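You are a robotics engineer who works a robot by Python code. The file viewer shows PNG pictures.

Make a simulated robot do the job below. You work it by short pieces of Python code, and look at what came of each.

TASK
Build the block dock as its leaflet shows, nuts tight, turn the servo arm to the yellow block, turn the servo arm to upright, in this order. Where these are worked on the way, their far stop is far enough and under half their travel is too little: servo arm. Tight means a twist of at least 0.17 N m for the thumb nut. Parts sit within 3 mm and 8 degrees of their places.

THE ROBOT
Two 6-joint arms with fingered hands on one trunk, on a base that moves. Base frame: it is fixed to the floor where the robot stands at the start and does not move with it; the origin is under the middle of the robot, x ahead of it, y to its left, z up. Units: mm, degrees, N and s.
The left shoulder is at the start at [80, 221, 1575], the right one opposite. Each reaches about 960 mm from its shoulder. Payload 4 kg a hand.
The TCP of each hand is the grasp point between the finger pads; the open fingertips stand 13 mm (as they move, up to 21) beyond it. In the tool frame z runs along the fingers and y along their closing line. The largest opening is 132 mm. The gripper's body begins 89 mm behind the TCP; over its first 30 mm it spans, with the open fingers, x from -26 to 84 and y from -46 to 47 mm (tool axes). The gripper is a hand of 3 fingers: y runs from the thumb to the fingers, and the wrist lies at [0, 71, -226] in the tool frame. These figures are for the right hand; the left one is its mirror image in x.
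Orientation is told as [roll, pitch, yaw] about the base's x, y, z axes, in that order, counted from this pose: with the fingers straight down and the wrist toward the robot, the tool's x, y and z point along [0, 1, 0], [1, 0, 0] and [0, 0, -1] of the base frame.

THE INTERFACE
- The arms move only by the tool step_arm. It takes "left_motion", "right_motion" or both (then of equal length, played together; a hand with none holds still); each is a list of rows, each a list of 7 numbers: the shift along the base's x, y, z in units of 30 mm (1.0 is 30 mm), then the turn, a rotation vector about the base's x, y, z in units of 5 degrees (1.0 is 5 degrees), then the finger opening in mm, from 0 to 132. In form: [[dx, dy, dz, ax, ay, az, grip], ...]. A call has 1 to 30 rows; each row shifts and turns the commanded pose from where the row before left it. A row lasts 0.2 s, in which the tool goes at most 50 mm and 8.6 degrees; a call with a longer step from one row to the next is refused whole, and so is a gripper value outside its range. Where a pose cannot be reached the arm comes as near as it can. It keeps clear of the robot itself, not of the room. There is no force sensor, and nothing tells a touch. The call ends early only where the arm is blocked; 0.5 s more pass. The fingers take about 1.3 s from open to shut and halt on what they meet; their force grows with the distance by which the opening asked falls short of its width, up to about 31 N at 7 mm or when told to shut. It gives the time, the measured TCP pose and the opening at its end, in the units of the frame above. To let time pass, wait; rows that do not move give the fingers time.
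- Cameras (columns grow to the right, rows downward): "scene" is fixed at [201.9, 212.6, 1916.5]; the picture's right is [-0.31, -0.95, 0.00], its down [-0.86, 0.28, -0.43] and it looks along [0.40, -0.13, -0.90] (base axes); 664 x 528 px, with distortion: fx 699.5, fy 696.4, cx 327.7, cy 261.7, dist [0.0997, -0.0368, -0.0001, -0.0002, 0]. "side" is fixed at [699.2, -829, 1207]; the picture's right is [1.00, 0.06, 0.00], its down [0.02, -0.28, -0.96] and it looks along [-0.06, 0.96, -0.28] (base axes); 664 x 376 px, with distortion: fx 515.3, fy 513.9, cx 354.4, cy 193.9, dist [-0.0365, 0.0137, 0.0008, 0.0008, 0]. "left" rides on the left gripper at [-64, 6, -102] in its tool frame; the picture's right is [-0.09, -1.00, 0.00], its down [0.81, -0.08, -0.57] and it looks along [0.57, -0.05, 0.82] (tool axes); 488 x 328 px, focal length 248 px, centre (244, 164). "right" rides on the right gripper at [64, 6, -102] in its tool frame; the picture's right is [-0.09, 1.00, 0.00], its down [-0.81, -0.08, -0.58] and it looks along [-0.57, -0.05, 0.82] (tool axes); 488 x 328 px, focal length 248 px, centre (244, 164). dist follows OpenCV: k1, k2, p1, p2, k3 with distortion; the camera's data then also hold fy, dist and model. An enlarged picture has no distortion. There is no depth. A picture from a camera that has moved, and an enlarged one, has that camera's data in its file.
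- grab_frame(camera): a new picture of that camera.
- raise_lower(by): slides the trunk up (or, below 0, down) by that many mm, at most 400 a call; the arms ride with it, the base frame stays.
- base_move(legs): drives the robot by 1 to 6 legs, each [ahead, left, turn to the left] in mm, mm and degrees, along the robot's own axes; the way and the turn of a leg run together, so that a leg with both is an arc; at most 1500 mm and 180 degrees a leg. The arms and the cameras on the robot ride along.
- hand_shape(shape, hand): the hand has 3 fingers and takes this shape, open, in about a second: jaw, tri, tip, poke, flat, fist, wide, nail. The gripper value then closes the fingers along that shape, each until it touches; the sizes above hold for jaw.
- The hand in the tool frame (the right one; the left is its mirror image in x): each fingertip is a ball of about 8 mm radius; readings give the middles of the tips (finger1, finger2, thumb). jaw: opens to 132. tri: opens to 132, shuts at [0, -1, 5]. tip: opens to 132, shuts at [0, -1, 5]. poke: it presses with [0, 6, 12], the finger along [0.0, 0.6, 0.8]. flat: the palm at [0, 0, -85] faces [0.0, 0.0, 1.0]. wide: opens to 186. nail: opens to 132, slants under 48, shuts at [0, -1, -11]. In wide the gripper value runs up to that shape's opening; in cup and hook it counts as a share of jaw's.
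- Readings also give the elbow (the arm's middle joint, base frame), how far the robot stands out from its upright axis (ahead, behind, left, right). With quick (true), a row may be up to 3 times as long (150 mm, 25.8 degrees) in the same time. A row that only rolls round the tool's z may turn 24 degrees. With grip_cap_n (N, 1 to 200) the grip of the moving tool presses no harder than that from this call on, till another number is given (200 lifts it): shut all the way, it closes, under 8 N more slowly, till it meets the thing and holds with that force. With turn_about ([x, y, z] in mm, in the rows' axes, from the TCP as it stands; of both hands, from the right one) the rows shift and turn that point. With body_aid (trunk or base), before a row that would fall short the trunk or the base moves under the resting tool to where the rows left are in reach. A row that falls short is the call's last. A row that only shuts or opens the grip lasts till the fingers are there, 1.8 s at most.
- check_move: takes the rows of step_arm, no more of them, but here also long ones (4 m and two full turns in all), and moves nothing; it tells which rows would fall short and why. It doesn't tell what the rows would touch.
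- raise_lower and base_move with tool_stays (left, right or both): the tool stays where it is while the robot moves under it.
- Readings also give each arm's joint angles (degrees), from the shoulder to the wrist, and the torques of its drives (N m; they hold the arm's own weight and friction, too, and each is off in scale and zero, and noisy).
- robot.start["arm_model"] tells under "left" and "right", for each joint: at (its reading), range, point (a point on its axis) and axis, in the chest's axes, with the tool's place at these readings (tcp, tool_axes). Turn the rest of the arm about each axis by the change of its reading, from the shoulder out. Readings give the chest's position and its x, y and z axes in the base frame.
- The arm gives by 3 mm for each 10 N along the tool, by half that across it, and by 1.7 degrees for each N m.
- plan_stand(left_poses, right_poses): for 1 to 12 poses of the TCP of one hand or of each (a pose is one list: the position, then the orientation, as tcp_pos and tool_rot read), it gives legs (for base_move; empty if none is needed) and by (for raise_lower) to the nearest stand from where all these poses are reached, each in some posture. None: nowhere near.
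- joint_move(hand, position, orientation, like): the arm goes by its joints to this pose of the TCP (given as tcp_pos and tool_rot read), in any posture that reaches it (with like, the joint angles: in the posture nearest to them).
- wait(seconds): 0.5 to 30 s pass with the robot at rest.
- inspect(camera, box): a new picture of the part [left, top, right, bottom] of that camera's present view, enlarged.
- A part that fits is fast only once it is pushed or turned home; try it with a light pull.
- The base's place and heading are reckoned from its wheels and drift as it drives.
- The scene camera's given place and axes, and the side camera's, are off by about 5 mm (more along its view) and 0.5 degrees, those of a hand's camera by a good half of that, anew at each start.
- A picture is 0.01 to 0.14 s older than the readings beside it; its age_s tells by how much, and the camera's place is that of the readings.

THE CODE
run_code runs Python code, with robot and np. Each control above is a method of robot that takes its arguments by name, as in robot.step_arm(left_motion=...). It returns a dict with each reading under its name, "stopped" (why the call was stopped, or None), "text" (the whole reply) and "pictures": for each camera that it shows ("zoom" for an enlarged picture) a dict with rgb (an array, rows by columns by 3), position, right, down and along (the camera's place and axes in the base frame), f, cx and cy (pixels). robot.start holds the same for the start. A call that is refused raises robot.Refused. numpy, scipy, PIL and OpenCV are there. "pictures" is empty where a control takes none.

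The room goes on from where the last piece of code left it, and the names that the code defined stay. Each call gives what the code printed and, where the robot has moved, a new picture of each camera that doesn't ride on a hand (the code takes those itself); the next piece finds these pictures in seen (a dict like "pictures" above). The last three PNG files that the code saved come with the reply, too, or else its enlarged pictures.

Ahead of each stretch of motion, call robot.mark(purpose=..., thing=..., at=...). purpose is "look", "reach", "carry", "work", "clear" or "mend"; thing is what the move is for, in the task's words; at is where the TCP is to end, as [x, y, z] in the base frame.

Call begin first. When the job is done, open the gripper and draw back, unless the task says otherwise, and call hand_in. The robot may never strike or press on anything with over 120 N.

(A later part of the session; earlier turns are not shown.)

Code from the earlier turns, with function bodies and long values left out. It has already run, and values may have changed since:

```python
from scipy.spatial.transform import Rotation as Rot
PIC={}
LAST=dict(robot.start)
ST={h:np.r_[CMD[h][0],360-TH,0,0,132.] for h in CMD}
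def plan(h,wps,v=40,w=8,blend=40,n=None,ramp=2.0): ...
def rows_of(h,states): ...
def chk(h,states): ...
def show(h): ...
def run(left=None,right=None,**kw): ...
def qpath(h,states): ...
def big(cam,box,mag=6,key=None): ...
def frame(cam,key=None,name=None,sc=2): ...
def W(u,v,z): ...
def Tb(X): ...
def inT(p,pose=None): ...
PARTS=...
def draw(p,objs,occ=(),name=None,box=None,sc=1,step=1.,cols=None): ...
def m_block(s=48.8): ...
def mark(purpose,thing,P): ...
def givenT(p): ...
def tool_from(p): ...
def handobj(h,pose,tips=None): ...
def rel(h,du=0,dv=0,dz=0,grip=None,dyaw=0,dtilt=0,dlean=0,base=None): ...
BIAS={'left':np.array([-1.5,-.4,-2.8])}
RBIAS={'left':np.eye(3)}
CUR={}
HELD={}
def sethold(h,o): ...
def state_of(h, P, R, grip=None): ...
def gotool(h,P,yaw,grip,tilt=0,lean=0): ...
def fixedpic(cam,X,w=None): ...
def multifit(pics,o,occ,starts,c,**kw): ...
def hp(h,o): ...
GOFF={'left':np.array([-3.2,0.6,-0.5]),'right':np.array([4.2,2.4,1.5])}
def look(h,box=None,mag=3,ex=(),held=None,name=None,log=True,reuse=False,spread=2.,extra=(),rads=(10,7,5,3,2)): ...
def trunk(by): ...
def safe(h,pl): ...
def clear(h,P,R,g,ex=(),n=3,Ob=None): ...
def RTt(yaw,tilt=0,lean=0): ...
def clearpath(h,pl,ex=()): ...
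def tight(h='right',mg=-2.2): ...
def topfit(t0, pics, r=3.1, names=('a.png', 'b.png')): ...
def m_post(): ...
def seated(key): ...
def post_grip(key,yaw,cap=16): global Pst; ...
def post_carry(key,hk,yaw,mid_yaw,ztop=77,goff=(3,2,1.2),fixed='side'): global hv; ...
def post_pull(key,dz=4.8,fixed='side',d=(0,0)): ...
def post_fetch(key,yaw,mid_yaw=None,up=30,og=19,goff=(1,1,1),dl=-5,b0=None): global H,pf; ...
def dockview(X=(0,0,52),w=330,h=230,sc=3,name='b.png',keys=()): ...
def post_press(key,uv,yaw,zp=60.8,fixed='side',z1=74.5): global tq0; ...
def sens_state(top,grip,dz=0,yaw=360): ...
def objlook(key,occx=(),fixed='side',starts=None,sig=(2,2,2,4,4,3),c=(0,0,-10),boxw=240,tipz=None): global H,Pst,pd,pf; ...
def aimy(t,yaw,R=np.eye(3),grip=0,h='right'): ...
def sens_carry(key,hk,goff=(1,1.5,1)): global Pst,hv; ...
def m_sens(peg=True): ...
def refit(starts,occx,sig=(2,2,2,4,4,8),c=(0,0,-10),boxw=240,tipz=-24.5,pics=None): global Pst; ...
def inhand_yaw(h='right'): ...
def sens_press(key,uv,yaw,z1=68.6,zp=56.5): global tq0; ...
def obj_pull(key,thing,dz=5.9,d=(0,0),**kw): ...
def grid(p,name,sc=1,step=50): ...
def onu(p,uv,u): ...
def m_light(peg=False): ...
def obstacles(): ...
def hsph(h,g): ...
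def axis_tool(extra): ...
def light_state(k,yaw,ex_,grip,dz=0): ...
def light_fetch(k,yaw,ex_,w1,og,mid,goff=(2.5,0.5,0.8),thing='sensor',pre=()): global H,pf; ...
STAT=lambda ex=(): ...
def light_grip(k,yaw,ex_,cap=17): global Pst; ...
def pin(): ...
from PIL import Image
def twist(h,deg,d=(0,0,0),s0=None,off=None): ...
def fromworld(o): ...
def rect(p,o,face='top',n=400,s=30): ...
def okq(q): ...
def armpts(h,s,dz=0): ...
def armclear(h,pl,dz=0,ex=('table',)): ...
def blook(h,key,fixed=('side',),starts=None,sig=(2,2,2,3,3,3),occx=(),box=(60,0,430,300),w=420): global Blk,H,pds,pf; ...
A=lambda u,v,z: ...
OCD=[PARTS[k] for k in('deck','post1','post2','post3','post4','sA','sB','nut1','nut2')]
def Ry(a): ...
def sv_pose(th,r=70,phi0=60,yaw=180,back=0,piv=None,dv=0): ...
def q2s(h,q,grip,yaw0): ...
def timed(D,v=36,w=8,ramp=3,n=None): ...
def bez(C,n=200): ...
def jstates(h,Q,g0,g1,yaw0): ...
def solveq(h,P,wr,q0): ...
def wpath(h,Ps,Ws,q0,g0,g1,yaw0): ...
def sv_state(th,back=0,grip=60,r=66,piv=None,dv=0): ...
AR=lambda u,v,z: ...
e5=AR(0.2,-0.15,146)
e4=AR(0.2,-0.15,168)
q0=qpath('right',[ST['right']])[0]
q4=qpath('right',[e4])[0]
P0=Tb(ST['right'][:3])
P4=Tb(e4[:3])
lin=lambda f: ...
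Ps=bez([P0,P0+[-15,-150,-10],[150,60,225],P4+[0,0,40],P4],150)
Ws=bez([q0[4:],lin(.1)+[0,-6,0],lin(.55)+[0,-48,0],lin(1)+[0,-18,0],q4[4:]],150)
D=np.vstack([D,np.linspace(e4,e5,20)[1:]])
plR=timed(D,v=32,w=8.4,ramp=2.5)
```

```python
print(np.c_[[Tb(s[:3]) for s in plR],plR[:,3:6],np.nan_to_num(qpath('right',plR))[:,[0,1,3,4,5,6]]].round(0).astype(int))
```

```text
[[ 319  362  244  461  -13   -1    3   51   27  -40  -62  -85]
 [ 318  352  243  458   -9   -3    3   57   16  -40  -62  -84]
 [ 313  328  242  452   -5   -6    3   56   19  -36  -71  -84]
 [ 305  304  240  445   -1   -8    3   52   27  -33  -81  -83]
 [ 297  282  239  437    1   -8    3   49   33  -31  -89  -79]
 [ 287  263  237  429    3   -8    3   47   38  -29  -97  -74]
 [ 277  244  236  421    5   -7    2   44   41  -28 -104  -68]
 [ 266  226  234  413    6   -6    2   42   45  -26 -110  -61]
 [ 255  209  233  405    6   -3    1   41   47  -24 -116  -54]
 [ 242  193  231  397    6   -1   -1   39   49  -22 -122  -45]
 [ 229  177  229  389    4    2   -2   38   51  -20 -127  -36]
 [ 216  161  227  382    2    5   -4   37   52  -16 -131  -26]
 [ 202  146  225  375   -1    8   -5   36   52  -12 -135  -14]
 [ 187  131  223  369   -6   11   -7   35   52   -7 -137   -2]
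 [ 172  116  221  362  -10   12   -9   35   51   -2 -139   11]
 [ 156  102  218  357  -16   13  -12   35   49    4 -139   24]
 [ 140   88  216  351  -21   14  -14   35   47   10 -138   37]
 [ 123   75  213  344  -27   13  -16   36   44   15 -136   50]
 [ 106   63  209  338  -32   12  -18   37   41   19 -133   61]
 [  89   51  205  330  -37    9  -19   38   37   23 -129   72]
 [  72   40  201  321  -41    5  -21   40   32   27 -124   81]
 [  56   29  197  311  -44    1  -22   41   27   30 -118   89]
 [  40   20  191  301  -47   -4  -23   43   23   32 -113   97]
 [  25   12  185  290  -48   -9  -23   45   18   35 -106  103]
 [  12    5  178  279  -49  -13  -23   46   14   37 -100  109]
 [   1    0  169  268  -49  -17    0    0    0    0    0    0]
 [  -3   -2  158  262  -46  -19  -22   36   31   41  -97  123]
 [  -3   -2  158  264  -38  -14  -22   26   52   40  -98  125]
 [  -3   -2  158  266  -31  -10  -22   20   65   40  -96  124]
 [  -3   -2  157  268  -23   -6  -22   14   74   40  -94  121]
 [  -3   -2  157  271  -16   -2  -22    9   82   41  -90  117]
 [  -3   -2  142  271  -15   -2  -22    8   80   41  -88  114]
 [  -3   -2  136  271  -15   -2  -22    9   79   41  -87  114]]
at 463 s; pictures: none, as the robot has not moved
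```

```python
Ps=bez([P0,P0+[-15,-170,-25],[150,40,200],P4+[0,0,35],P4],150); f=np.linspace(0,1,150); s0_=ST['right']
best=None
for L in(-22,-26,-30,-34):
  for T_ in(0,8,16):
    yw=s0_[3]+(e4[3]-s0_[3])*f; bump=np.sin(np.pi*f)**1.3
    D=np.c_[[W(*p) for p in Ps],yw,s0_[4]+(e4[4]-s0_[4])*f+T_*np.sin(np.pi*f)*(2*f-.6),s0_[5]+(e4[5]-s0_[5])*f+L*bump,0*f]; D=np.vstack([D,np.linspace(e4,e5,20)[1:]])
    pl=timed(D,v=34,w=8.4,ramp=2.5); Q=qpath('right',pl); print(L,T_,len(pl),np.nanmin(Q,0).round(),np.isnan(Q).any())
    if best is None and not np.isnan(Q).any() and Q[:,5].min()>-111.5: best=pl
plR=best; chk('right',plR); clearpath('right',plR,('table',)); armclear('right',plR); safe('right',plR)
print(np.c_[[Tb(s[:3]) for s in plR],plR[:,3:6]].round(0).astype(int).tolist())
cs=np.array([[a,b,c] for a in(-24.4,24.4) for b in(-24.4,24.4) for c in(0,-48.8)])@HELD['right'][1].T+HELD['right'][0]
print([round((cs@RTt(*s[3:6]).T+Tb(s[:3])+BIAS['right'])[:,2].min()) for s in plR])
print(robot.check_move(right_motion=rows_of('right',plR[:30]))['text'])
```

```text
-22 0 27 [ -28.    6.    0.   34.  -40. -123.  -85.] False
-22 8 27 [ -27.    6.    0.   34.  -40. -121.  -85.] False
-22 16 27 [ -27.    5.    0.   35.  -40. -120.  -85.] False
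-26 0 27 [ -29.    4.    0.   34.  -40. -120.  -85.] False
-26 8 27 [ -28.    3.    0.   34.  -40. -119.  -85.] False
-26 16 27 [ -28.    2.    0.   35.  -40. -117.  -85.] False
-30 0 27 [ -31.    1.    0.   34.  -40. -118.  -85.] False
-30 8 27 [ -30.    1.    0.   34.  -40. -116.  -85.] False
-30 16 27 [ -29.    0.    0.   35.  -40. -113.  -85.] False
-34 0 28 [ -32.   -1.    0.   34.  -40. -117.  -85.] False
-34 8 28 [ -31.   -2.    0.   34.  -40. -114.  -85.] False
-34 16 28 [ -30.   -2.    0.   35.  -40. -110.  -85.] False
right 28 rows; qmin [ -30.   -2.    0.   35.  -40. -110.  -85.] qmax [  3.  47.   0. 103.  41. -64. 116.] maxstep 13.0
  clear [('kL', (23.3, 27)), ('post4', (51.8, 27)), ('sA', (54.5, 27)), ('post2', (55.4, 27)), ('post3', (61.3, 26))]
  arm [('servo', (189.8, 20)), ('kL', (210.1, 27)), ('post4', (234.2, 27))]
[[319, 359, 243, 460, -15, 0], [316, 341, 241, 455, -16, -2], [310, 312, 237, 446, -17, -6], [301, 284, 233, 438, -17, -10], [289, 257, 229, 430, -17, -14], [276, 231, 225, 422, -17, -18], [261, 206, 222, 414, -16, -22], [244, 182, 218, 405, -15, -26], [226, 159, 215, 397, -14, -29], [207, 138, 212, 389, -13, -31], [188, 118, 209, 381, -11, -33], [168, 100, 206, 373, -10, -34], [149, 84, 203, 365, -8, -35], [129, 69, 200, 357, -7, -34], [111, 56, 197, 349, -6, -33], [93, 44, 194, 342, -5, -32], [76, 34, 191, 334, -5, -29], [61, 26, 189, 327, -5, -26], [47, 19, 186, 320, -5, -23], [35, 13, 182, 313, -5, -20], [24, 8, 179, 306, -6, -17], [15, 4, 176, 299, -7, -13], [7, 2, 172, 292, -9, -10], [2, 0, 168, 285, -10, -7], [-2, -2, 164, 279, -12, -4], [-3, -2, 159, 272, -15, -2], [-3, -2, 143, 271, -15, -2], [-3, -2, 136, 271, -15, -2]]
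[204, 201, 195, 190, 185, 180, 176, 172, 169, 165, 162, 158, 155, 151, 148, 145, 142, 139, 137, 134, 132, 130, 127, 125, 123, 120, 104, 97]
every row is in reach
right fingertips at the last pose, as now bent (base frame): [[594.0, 116.0, 938.0], [572.0, 107.0, 944.0], [559.0, 167.0, 940.0]]
at 463 s; pictures: scene, side
```

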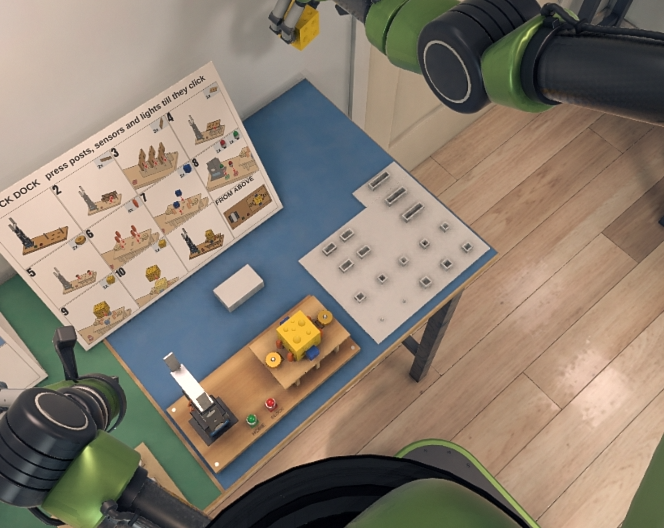

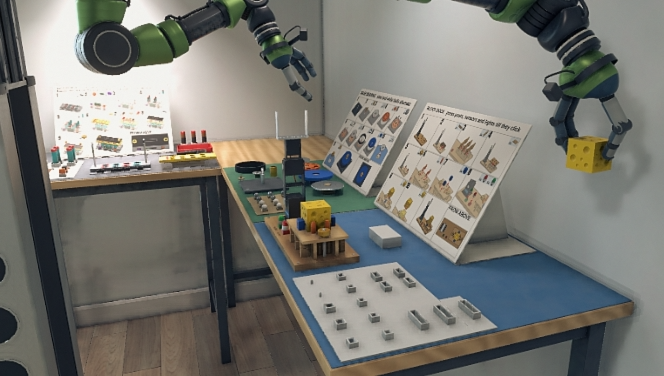

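```python
p=big('right',[60,0,430,300],3); s0=givenT(p); Hh=handobj('right',tool_from(s0)); CUR['right']=(s0,Hh); old=HELD['right']
Blk=multifit([s0],hp('right',m_block()),[tight('right',-1.2)],[(0,0,0,0,0,0),(0,0,0,0,0,2),(0,0,0,0,0,-2)],(0,0,-24),sig=(4,4,4,3,3,3),rads=(14,10,6,3,2),step=1.2); sethold('right',Blk)
d=HELD['right'][0]-old[0]; dr=Rot.from_matrix(HELD['right'][1]@old[1].T).as_rotvec(degrees=True); print(d,dr); assert np.abs(d).max()<2.5 and np.abs(dr).max()<4
mark('carry','yellow block',AR(0.2,-0.15,139.2)[:3]); run(right=plR); print(LAST['right_fingertips'])
GOFF['right']=np.array([4.5,2,1.2]); OCD2=OCD+[PARTS['kL']]
blook('right','kR',fixed=('side','scene'),occx=OCD2,w=460)
```

```text
q 0.984 [319.11 369.28 253.84] [   0.03    0.81 -170.36]
  q 0.984 [319.11 369.28 253.84] [   0.03    0.81 -170.36]
  q 0.984 [319.11 369.28 253.84] [   0.03    0.81 -170.36]
  in hand [ -3.9    0.81 -13.62]
[-0.  -0.1  0.1] [-0.  -0.1  0. ]
right t 469.4 tcp(table) [ -5.4  -2.8 136.7] err [-0.8  2.2  0.5] rot err [-0.5 -0.2 -0.8] gap 43.6 q [-22.3, 8.4, 0.0, 79.3, 40.4, -86.0, 114.6] chest z 1583.2
[[11.8, 30.1, 5.1], [-12.2, 29.1, 4.9], [-0.4, -29.4, 3.5]]
  cam q [0.71, 0.71, 0.7, 0.69, 0.3, 0.28, 0.26] n 791 moved [-0.1   3.45 -0.92 -0.14 -0.23  0.11] sd [0.14 0.15 0.14 0.04 0.03 0.03]
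  tool [ -1.87  -0.41 131.74] cam-given [4.4 5.5 0.3] bias [ 1.3   1.55 -4.48] [ 0.1 -0.5 -0.6]
  q 0.733 [ -1.73  -0.14 146.26] [-0.05 -0.87 -0.17]
  q 0.733 [ -1.73  -0.15 146.26] [-0.05 -0.87 -0.17]
  q 0.733 [ -1.74  -0.14 146.26] [-0.05 -0.87 -0.17]
  in hand [ -3.49   0.66 -14.08]
  bottom [-1.  -0.2 97.5] sd [0.  0.  0.1 0.1 0.1 0.1]
at 469 s; pictures: scene, side, a.png, b.png
```

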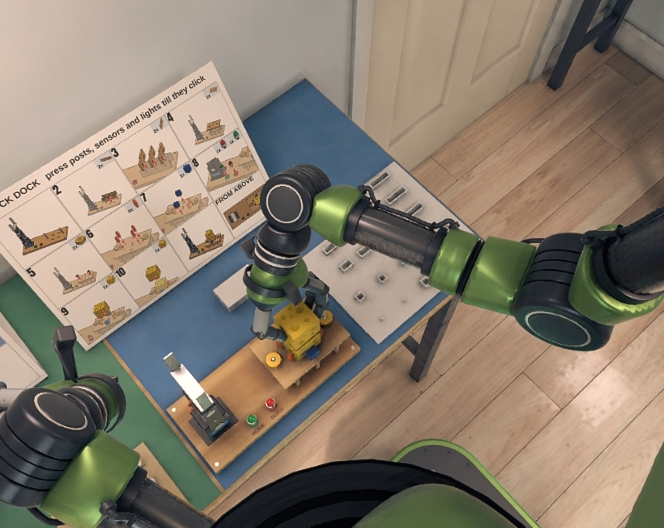

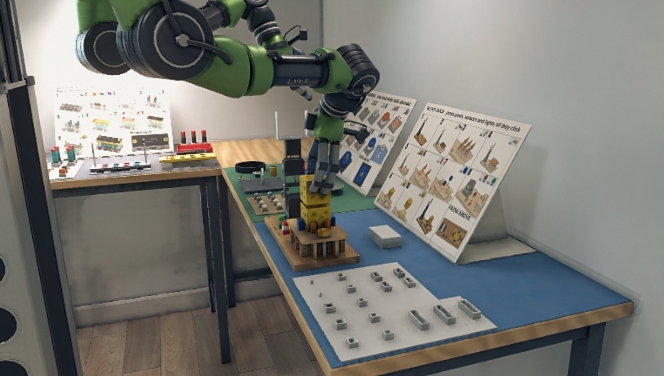

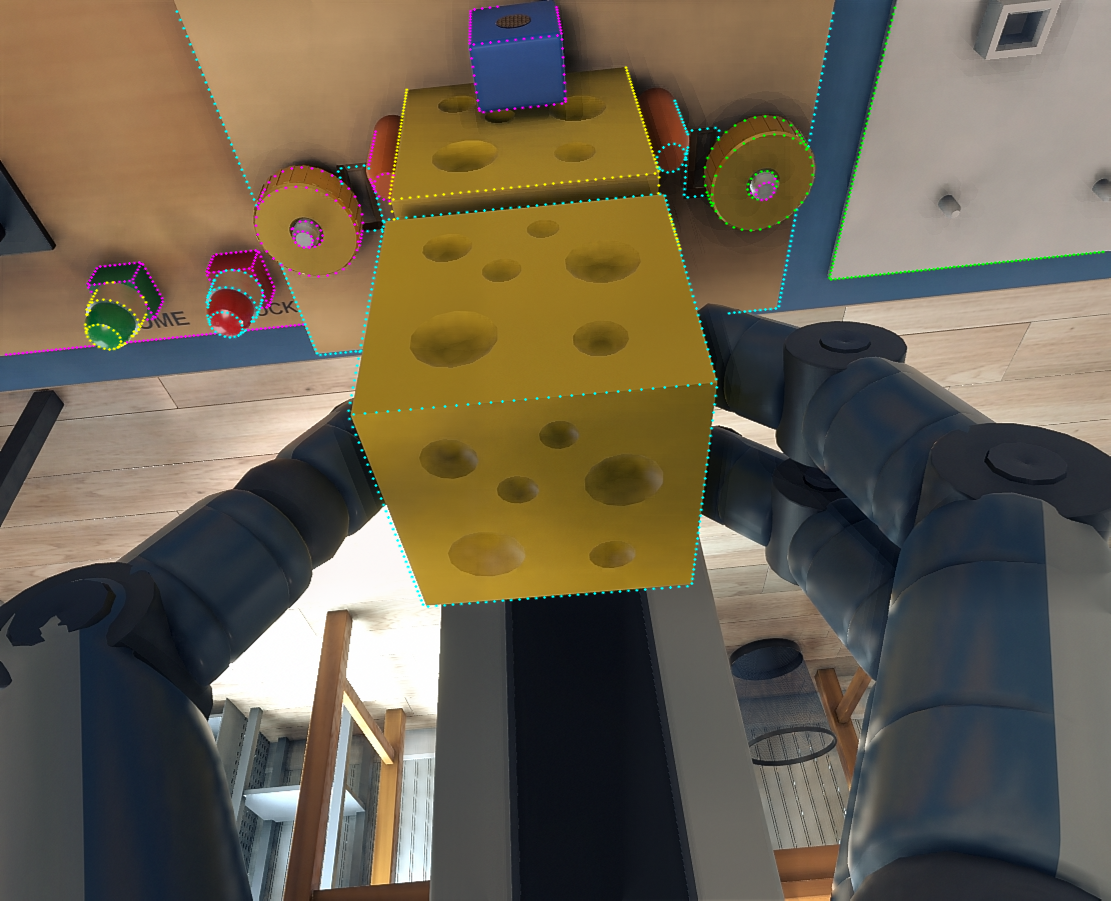

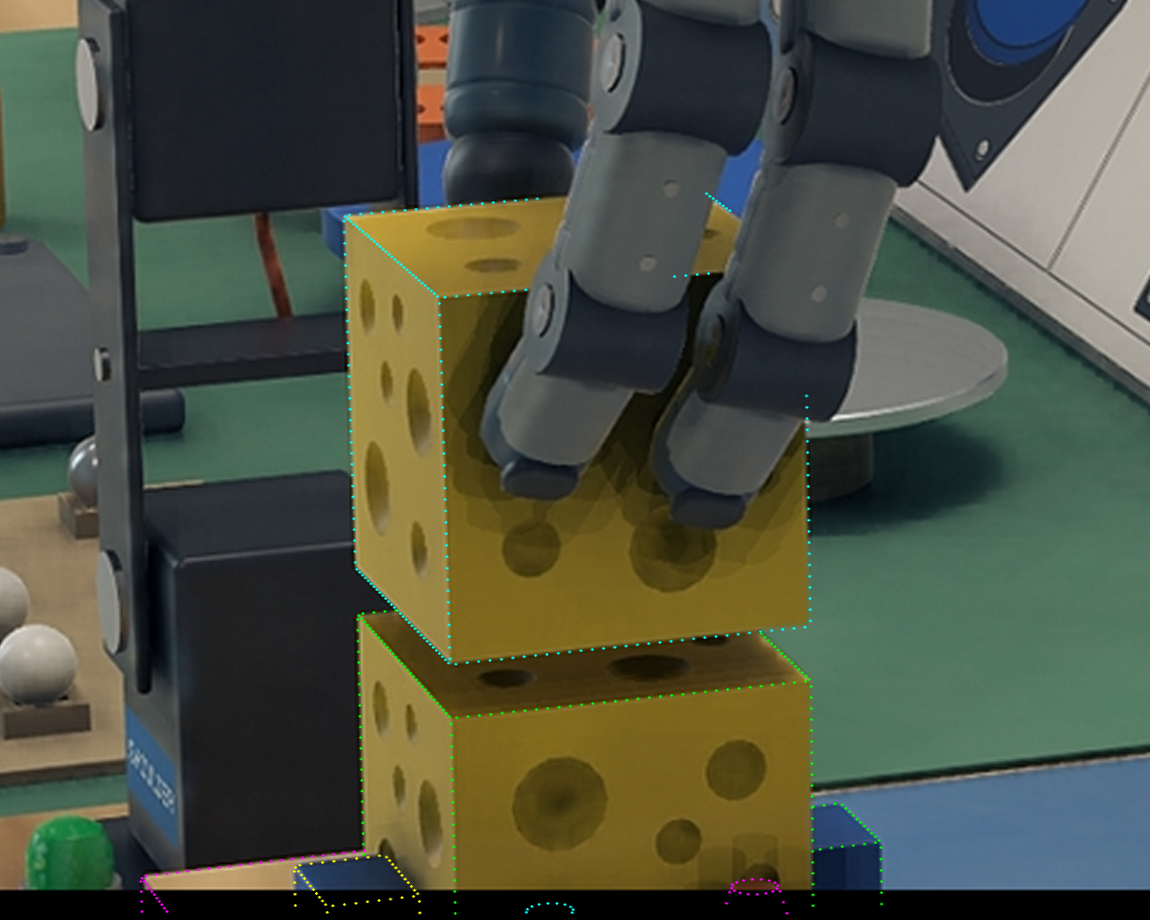

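```python
a=AR(0.6,-0.2,143.5); b=AR(0.6,-0.2,138.3); mark('carry','yellow block',b[:3]); tq0=np.array(LAST['right_joint torques'])
run(right=plan('right',[a,b],v=2.5,w=1,blend=1,ramp=1.5)); print(LAST['right_fingertips'],np.array(LAST['right_joint torques'])-tq0)
GOFF['right']=np.array([4.4,5.3,0.3]); blook('right','kR',fixed=('side','scene'),occx=OCD2,w=460)
```

```text
right t 470.7 tcp(table) [ -4.4  -1.  130.2] err [1.  3.3 1.9] rot err [-0.5 -0.1 -1. ] gap 43.6 q [-21.7, 8.6, 0.0, 77.7, 41.2, -85.2, 113.0] chest z 1583.2
[[11.8, 30.1, 5.1], [-12.2, 29.1, 4.9], [-0.4, -29.4, 3.5]] [-0.1 -0.7 -0.6 -1.   0.   0.4 -0.3]
  cam q [0.73, 0.73, 0.73, 0.73, 0.73, 0.73, 0.39] n 766 moved [-0.13  0.11 -0.14 -0.04 -0.29  0.08] sd [0.13 0.16 0.15 0.05 0.03 0.03]
  tool [  0.12   0.22 124.7 ] cam-given [4.3 5.4 0.2] bias [ 1.17  2.23 -3.57] [ 0.  -0.7 -0.8]
  q 0.668 [  0.38   0.67 139.25] [ 0.19 -0.02 -0.16]
  q 0.668 [  0.38   0.67 139.25] [ 0.19 -0.02 -0.16]
  q 0.668 [  0.38   0.67 139.25] [ 0.19 -0.02 -0.16]
  in hand [ -3.33   0.62 -14.16]
  bottom [ 0.4  0.8 90.5] sd [0.  0.  0.1 0.1 0.1 0.1]
at 471 s; pictures: scene, side, a.png, b.png
```

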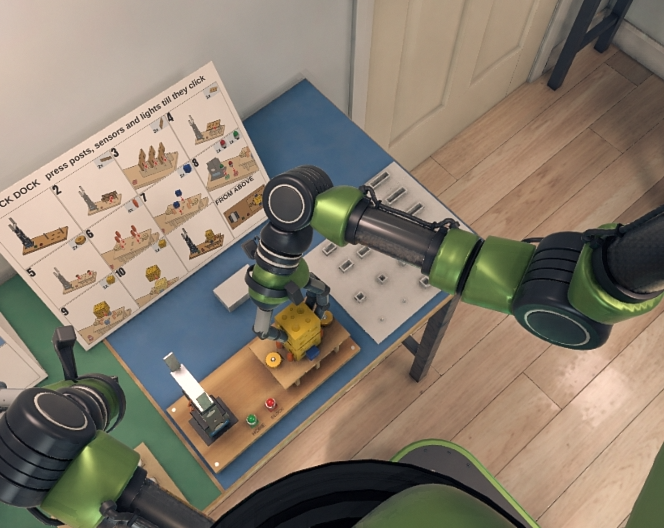

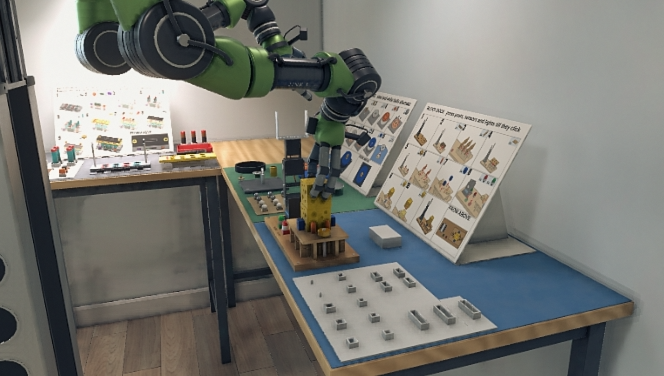

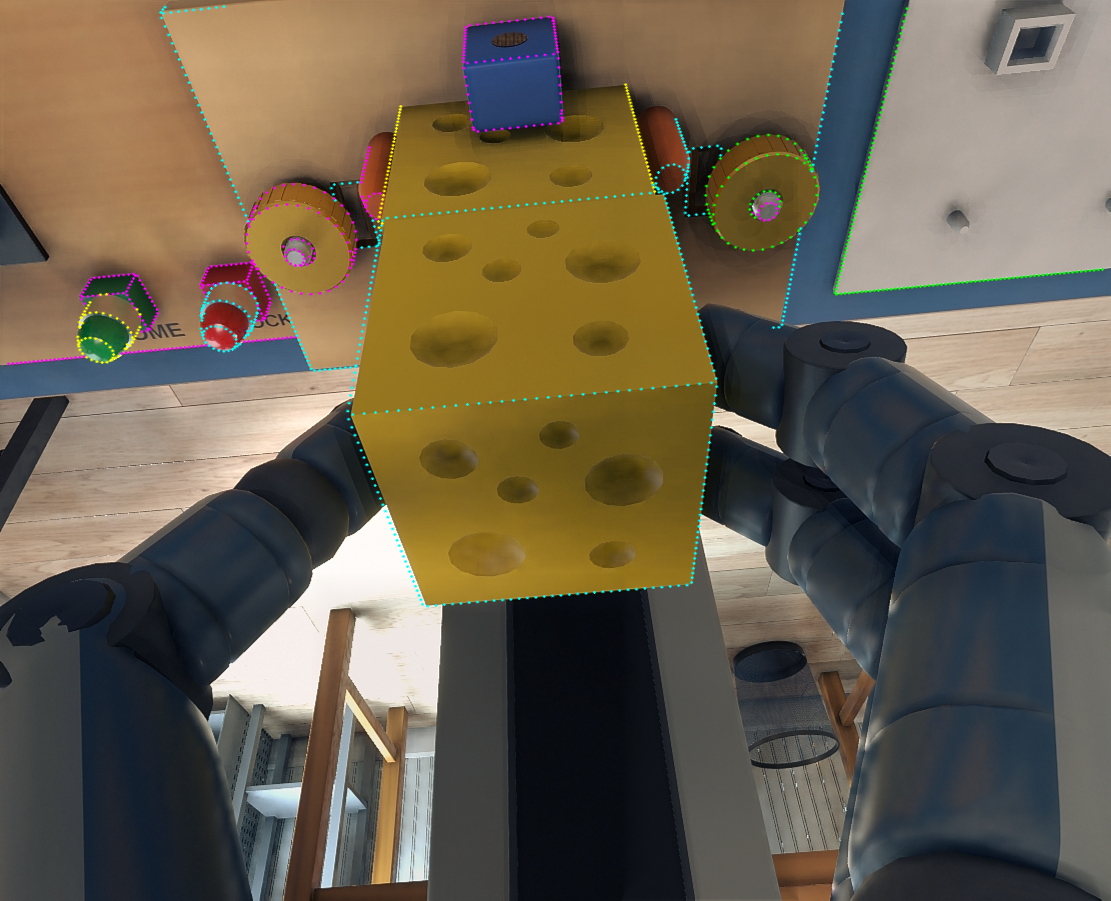

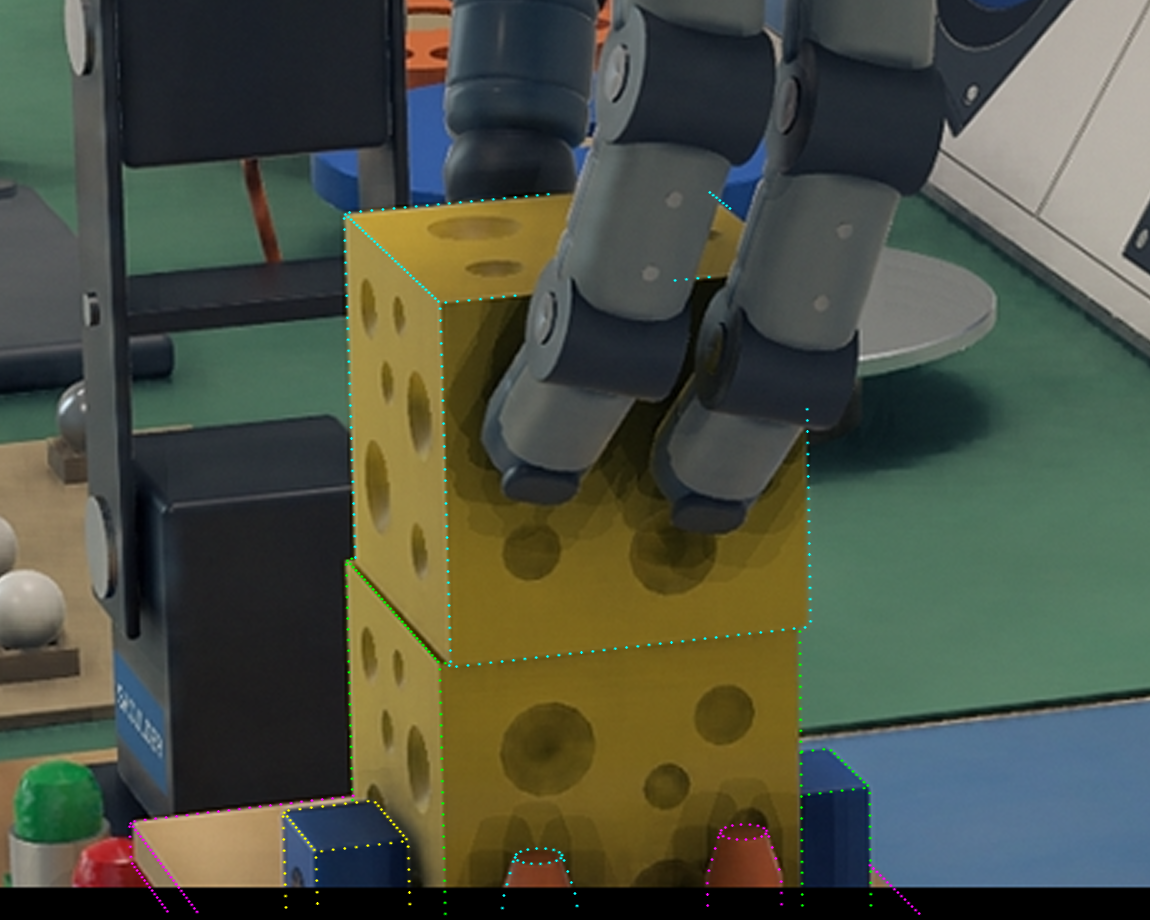

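```python
a=rel('right',0.1,-0.9,-0.3); mark('carry','yellow block',a[:3]); run(right=np.array([a]))
o_=a.copy(); o_[6]=64; mark('clear','yellow block',a[:3]); run(right=np.array([o_])); print(LAST['right_fingertips'])
Blk0=Blk.at(Blk.t.copy(),Blk.R.copy()); pf,H=look('right',box=[60,0,430,300],extra=[Blk0]); pds=[fixedpic(c,Blk.t+[0,0,-40]) for c in('side','scene')]
Blk=multifit([pf]+pds,Blk0,[tight('right',-1.2)]+OCD2,[(0,0,0,0,0,0),(-1.5,-1,0,0,0,0)],(0,0,-24),sig=(3,3,2,2,2,3),rads=(12,8,5,3,2),step=1.2)
draw(pf,[Blk]+OCD2,[H],'a.png',step=1.5); draw(pds[0],[Blk]+OCD2,[H],'b.png',sc=1.6,step=1.5)
```

```text
right t 471.1 tcp(table) [ -4.2  -1.4 130.2] err [1.5 3.3 2.2] rot err [-0.5 -0.2 -1. ] gap 43.6 q [-21.7, 8.5, 0.0, 77.8, 41.2, -85.2, 113.0] chest z 1583.2
right t 472.3 tcp(table) [ -1.4  -4.1 128.3] err [-1.2  0.5  0.3] rot err [-0.5 -0.1 -1. ] gap 63.3 q [-21.7, 8.4, 0.0, 77.8, 41.1, -85.2, 113.0] chest z 1583.2
[[11.1, 40.4, 4.6], [-11.6, 38.5, 5.0], [-0.1, -41.0, 3.9]]
  cam q [0.72, 0.72, 0.72, 0.72, 0.72, 0.72, 0.71] n 764 moved [-1.06 -0.28  0.05 -0.06 -0.13  0.03] sd [0.13 0.16 0.15 0.05 0.03 0.03]
  tool [  0.55  -0.89 123.69] cam-given [3.3 5.  0.3] bias [ 1.5   2.01 -4.28] [ 0.  -0.7 -0.8]
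  q 0.668 [  0.77  -0.09 139.19] [ 0.07  0.04 -0.11]
  q 0.668 [  0.77  -0.09 139.19] [ 0.07  0.04 -0.11]
at 472 s; pictures: scene, side, a.png, b.png
```

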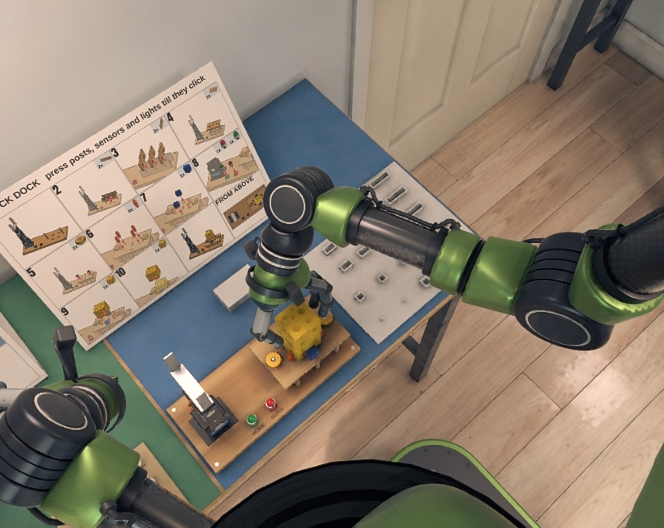

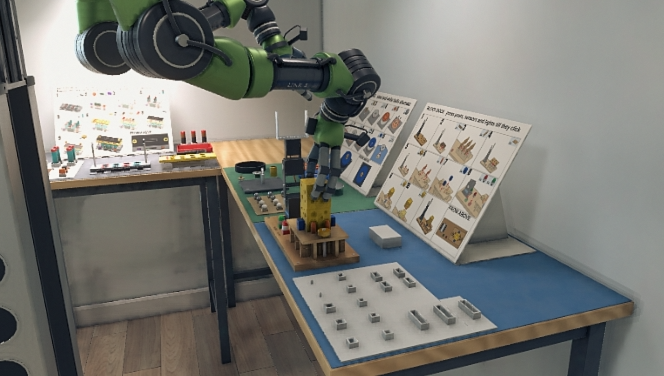

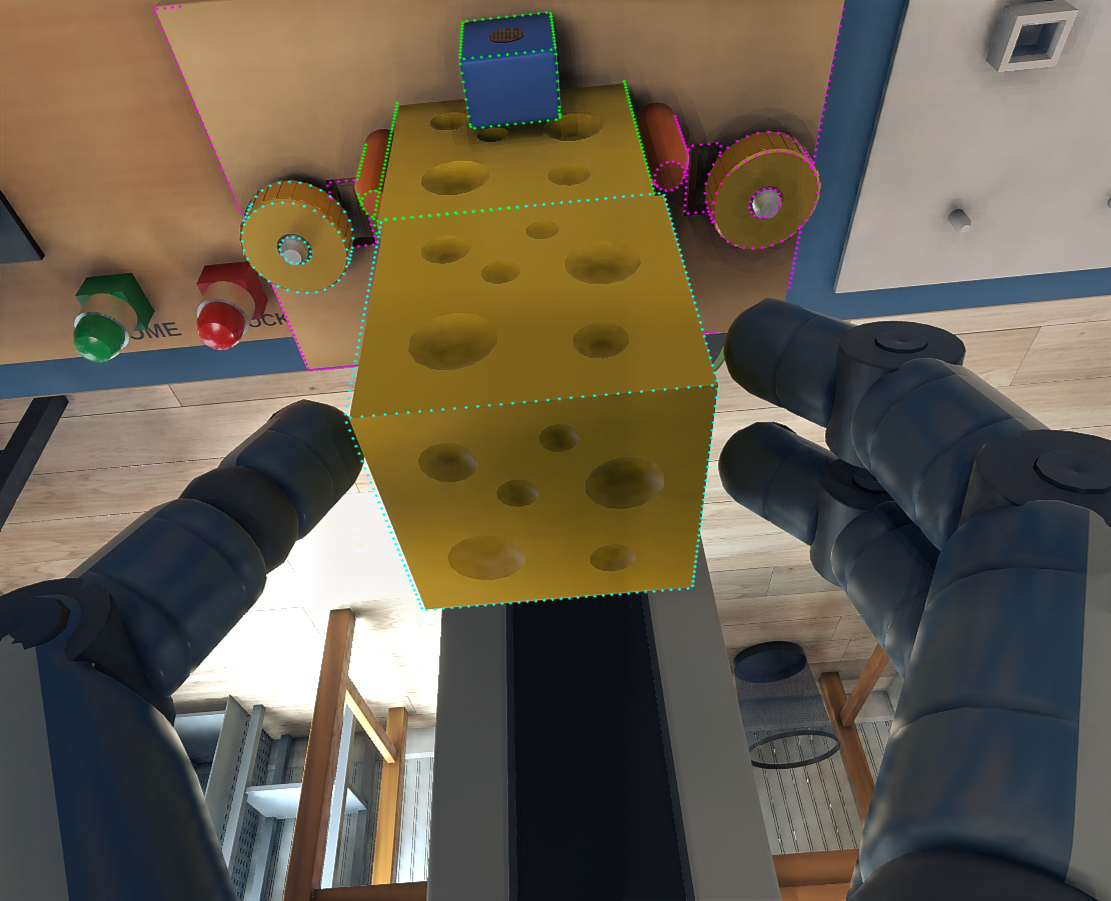

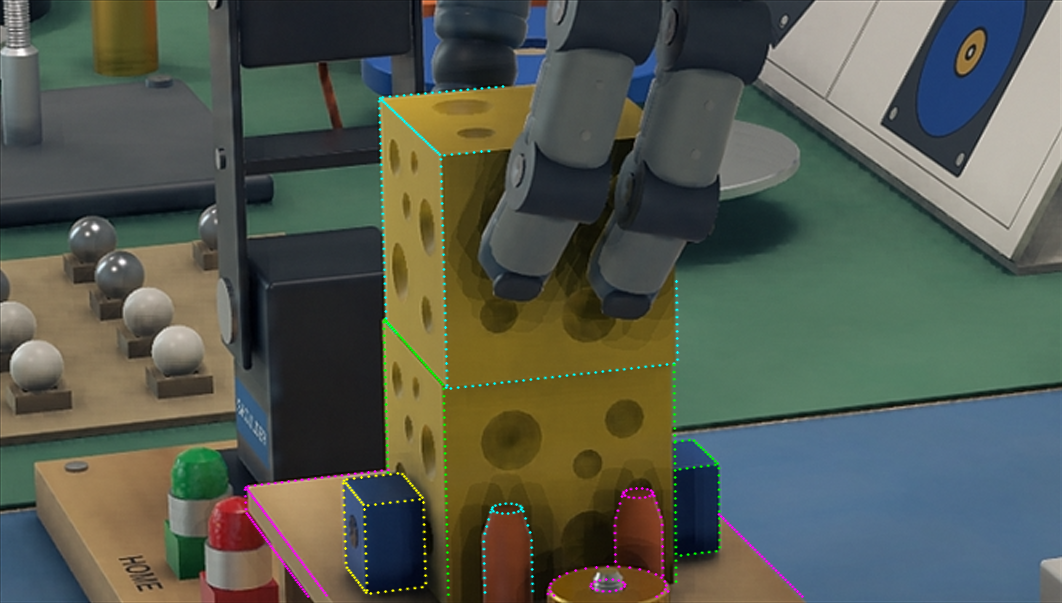

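```python
PARTS['kR']=Blk.at(Blk.t.copy(),Blk.R.copy())
r1=rel('right',0,8,42,grip=70); r2=gotool('right',[175,30,235],262,70,-8,0)
plR=plan('right',[r1,r2],v=30,w=6,blend=[26],ramp=3); chk('right',plR); clearpath('right',plR,('table',)); safe('right',plR)
BIAS['left']=np.array([1.5,0.5,-5.5]); RBIAS['left']=np.eye(3)
q0=qpath('left',[ST['left']])[0]; sp_=sv_state(0,75,76); qp=qpath('left',[sp_])[0]; sg=sv_state(0,14,76); qg=qpath('left',[sg])[0]; print(q0.round(),qp.round(),qg.round())
for name,mid in(('lin',(q0+qp)/2),):
    Q=bez([q0,mid,qp],120); D=jstates('left',Q,72,76,413); print(np.c_[[Tb(s[:3]) for s in D[::10]],D[::10,3:6]].round(0).astype(int).tolist()); clearpath('left',D[::4]); armclear('left',D[::8],ex=())
```

```text
right 11 rows; qmin [ -21.    3.    0.   78.   42. -106.  109.] qmax [  4.   9.   0. 103.  42. -86. 115.] maxstep 4.0
  clear [('kR', (7.3, 0)), ('kL', (26.3, 0)), ('post4', (46.2, 0)), ('post2', (49.8, 0)), ('post1', (84.4, 2))]
[  19.  -10.    0.  125.   26. -100.   41.] [ 44.  10.   0.  47.  80. -86. 138.] [ 36.   5.   0.  50.  84. -80. 138.]
[[-315, 75, 311, 413, -29, -36], [-320, 72, 272, 426, -28, -25], [-323, 66, 236, 439, -25, -15], [-322, 57, 203, 451, -20, -6], [-318, 46, 175, 461, -13, 2], [-311, 34, 151, 470, -4, 8], [-301, 22, 133, 479, 6, 13], [-290, 12, 121, 486, 17, 17], [-279, 3, 115, 493, 29, 19], [-269, -2, 115, 500, 41, 20], [-261, -5, 119, 508, 53, 19], [-257, -4, 128, 520, 65, 15]]
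  clear [('servo', (43.7, 24)), ('table', (87.6, 21)), ('board', (94.5, 24)), ('green', (132.5, 28)), ('kR', (254.7, 4))]
  arm [('table', (147.9, 14)), ('servo', (155.3, 7)), ('board', (256.4, 14))]
at 472 s; pictures: none, as the robot has not moved
```

```python
sg=sv_state(0,30,76); qg=qpath('left',[sg])[0]; q1=qpath('left',[sv_state(0,95,76)])[0]; print(q1.round())
Q=bez([q0,(q0+q1)/2+[0,0,0,8,0,0,0],q1,q1*.5+qg*.5,qg],160); D=jstates('left',Q,72,76,413); D[:,6]=76; plL=timed(D,v=30,w=8.2,ramp=3); plL[-1]=sg
chk('left',plL); clearpath('left',plL); armclear('left',plL,ex=()); safe('left',plL)
print(np.c_[[Tb(s[:3]) for s in plL],plL[:,3:6]].round(0).astype(int).tolist())
print([clear('left',Tb(s[:3])+BIAS['left'],RTt(*s[3:6]),76,(),1)[0][0] for s in plL])
N=len(plL); R2=np.vstack([plR]+[plR[-1:]]*(N-len(plR)))
print(robot.check_move(left_motion=rows_of('left',plL[:30]),right_motion=rows_of('right',R2[:30]))['text'])
```

```text
[ 46.  12.   0.  45.  79. -88. 138.]
left 24 rows; qmin [  19.   -9.    0.   49.   26. -100.   42.] qmax [ 41.   8.   0. 124.  83. -82. 138.] maxstep 5.0
  clear [('servo', (17.3, 23)), ('table', (75.5, 23)), ('green', (98.9, 23)), ('board', (101.3, 23)), ('leaf', (253.0, 4))]
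  arm [('table', (123.8, 23)), ('servo', (164.6, 9)), ('board', (210.0, 23))]
[[-316, 75, 308, 414, -29, -35], [-319, 75, 297, 419, -29, -32], [-323, 75, 281, 426, -29, -26], [-327, 73, 261, 434, -28, -20], [-329, 70, 242, 442, -25, -13], [-331, 65, 223, 450, -22, -7], [-330, 60, 206, 457, -18, -2], [-329, 55, 191, 463, -14, 2], [-326, 49, 177, 469, -9, 6], [-323, 43, 164, 474, -3, 10], [-318, 36, 153, 478, 2, 12], [-312, 30, 144, 483, 9, 15], [-306, 24, 137, 487, 15, 17], [-299, 19, 132, 491, 22, 18], [-293, 14, 128, 494, 28, 20], [-286, 10, 126, 498, 35, 20], [-278, 7, 125, 502, 42, 21], [-271, 4, 125, 506, 49, 21], [-264, 2, 127, 511, 56, 19], [-257, 1, 129, 517, 63, 17], [-247, 1, 131, 525, 70, 12], [-233, 1, 131, 536, 75, 3], [-218, 0, 129, 540, 76, 0], [-215, -1, 128, 540, 76, 0]]
[72.1, 69.8, 66.8, 65.5, 66.3, 68.8, 71.5, 74.0, 75.9, 76.3, 77.3, 77.0, 73.2, 69.3, 65.5, 61.9, 58.4, 55.2, 52.0, 48.5, 43.4, 29.1, 18.5, 17.3]
every row is in reach
left fingertips at the last pose, as now bent (base frame): [[450.0, 314.0, 921.0], [451.0, 308.0, 944.0], [531.0, 347.0, 932.0]]
right fingertips at the last pose, as now bent (base frame): [[691.0, -46.0, 1042.0], [667.0, -51.0, 1045.0], [659.0, 30.0, 1044.0]]
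at 472 s; pictures: scene, side
```

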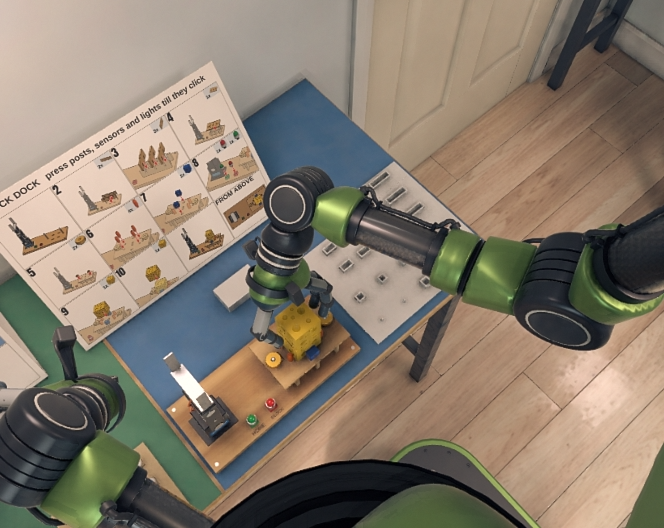

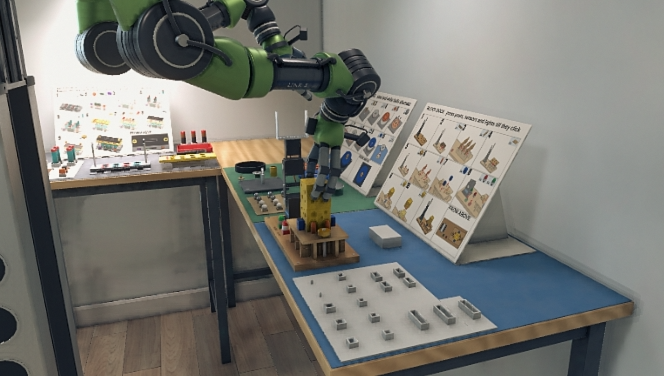

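```python
PIC['sv_scene0']=inT(big('scene',[150,340,260,460],6))
mark('reach','servo arm',sv_state(0)[:3]); run(left=plL,right=plR); print(LAST['left_fingertips'])
qs=inT(big('scene',[110,280,360,470],6)); qd=inT(big('side',[255,100,365,250],6)); PIC['sv_scene']=qs; PIC['sv_side']=qd
Image.fromarray(qs['rgb']).save('a.png'); Image.fromarray(qd['rgb']).save('b.png'); p=frame('left',name='c.png')
```

```text
left t 478.2 tcp(table) [-214.9   -1.   125.2] err [-0.  -0.1 -2.6] rot err [-0.  -0.2 -0.3] gap 74.4 q [38.5, 7.2, 0.0, 47.8, 82.9, -81.8, 136.5] chest z 1583.2
right t 478.2 tcp(table) [171.1  27.9 239.7] err [-0.1  2.5  0.4] rot err [-0.3 -0.1 -1. ] gap 68.9 q [3.4, 2.8, 0.0, 103.9, 42.2, -105.5, 110.2] chest z 1583.2
[[-12.4, 45.9, 5.0], [11.2, 45.9, 4.3], [-0.5, -46.6, 4.0]]
at 478 s; pictures: scene, side, a.png, b.png, c.png
```

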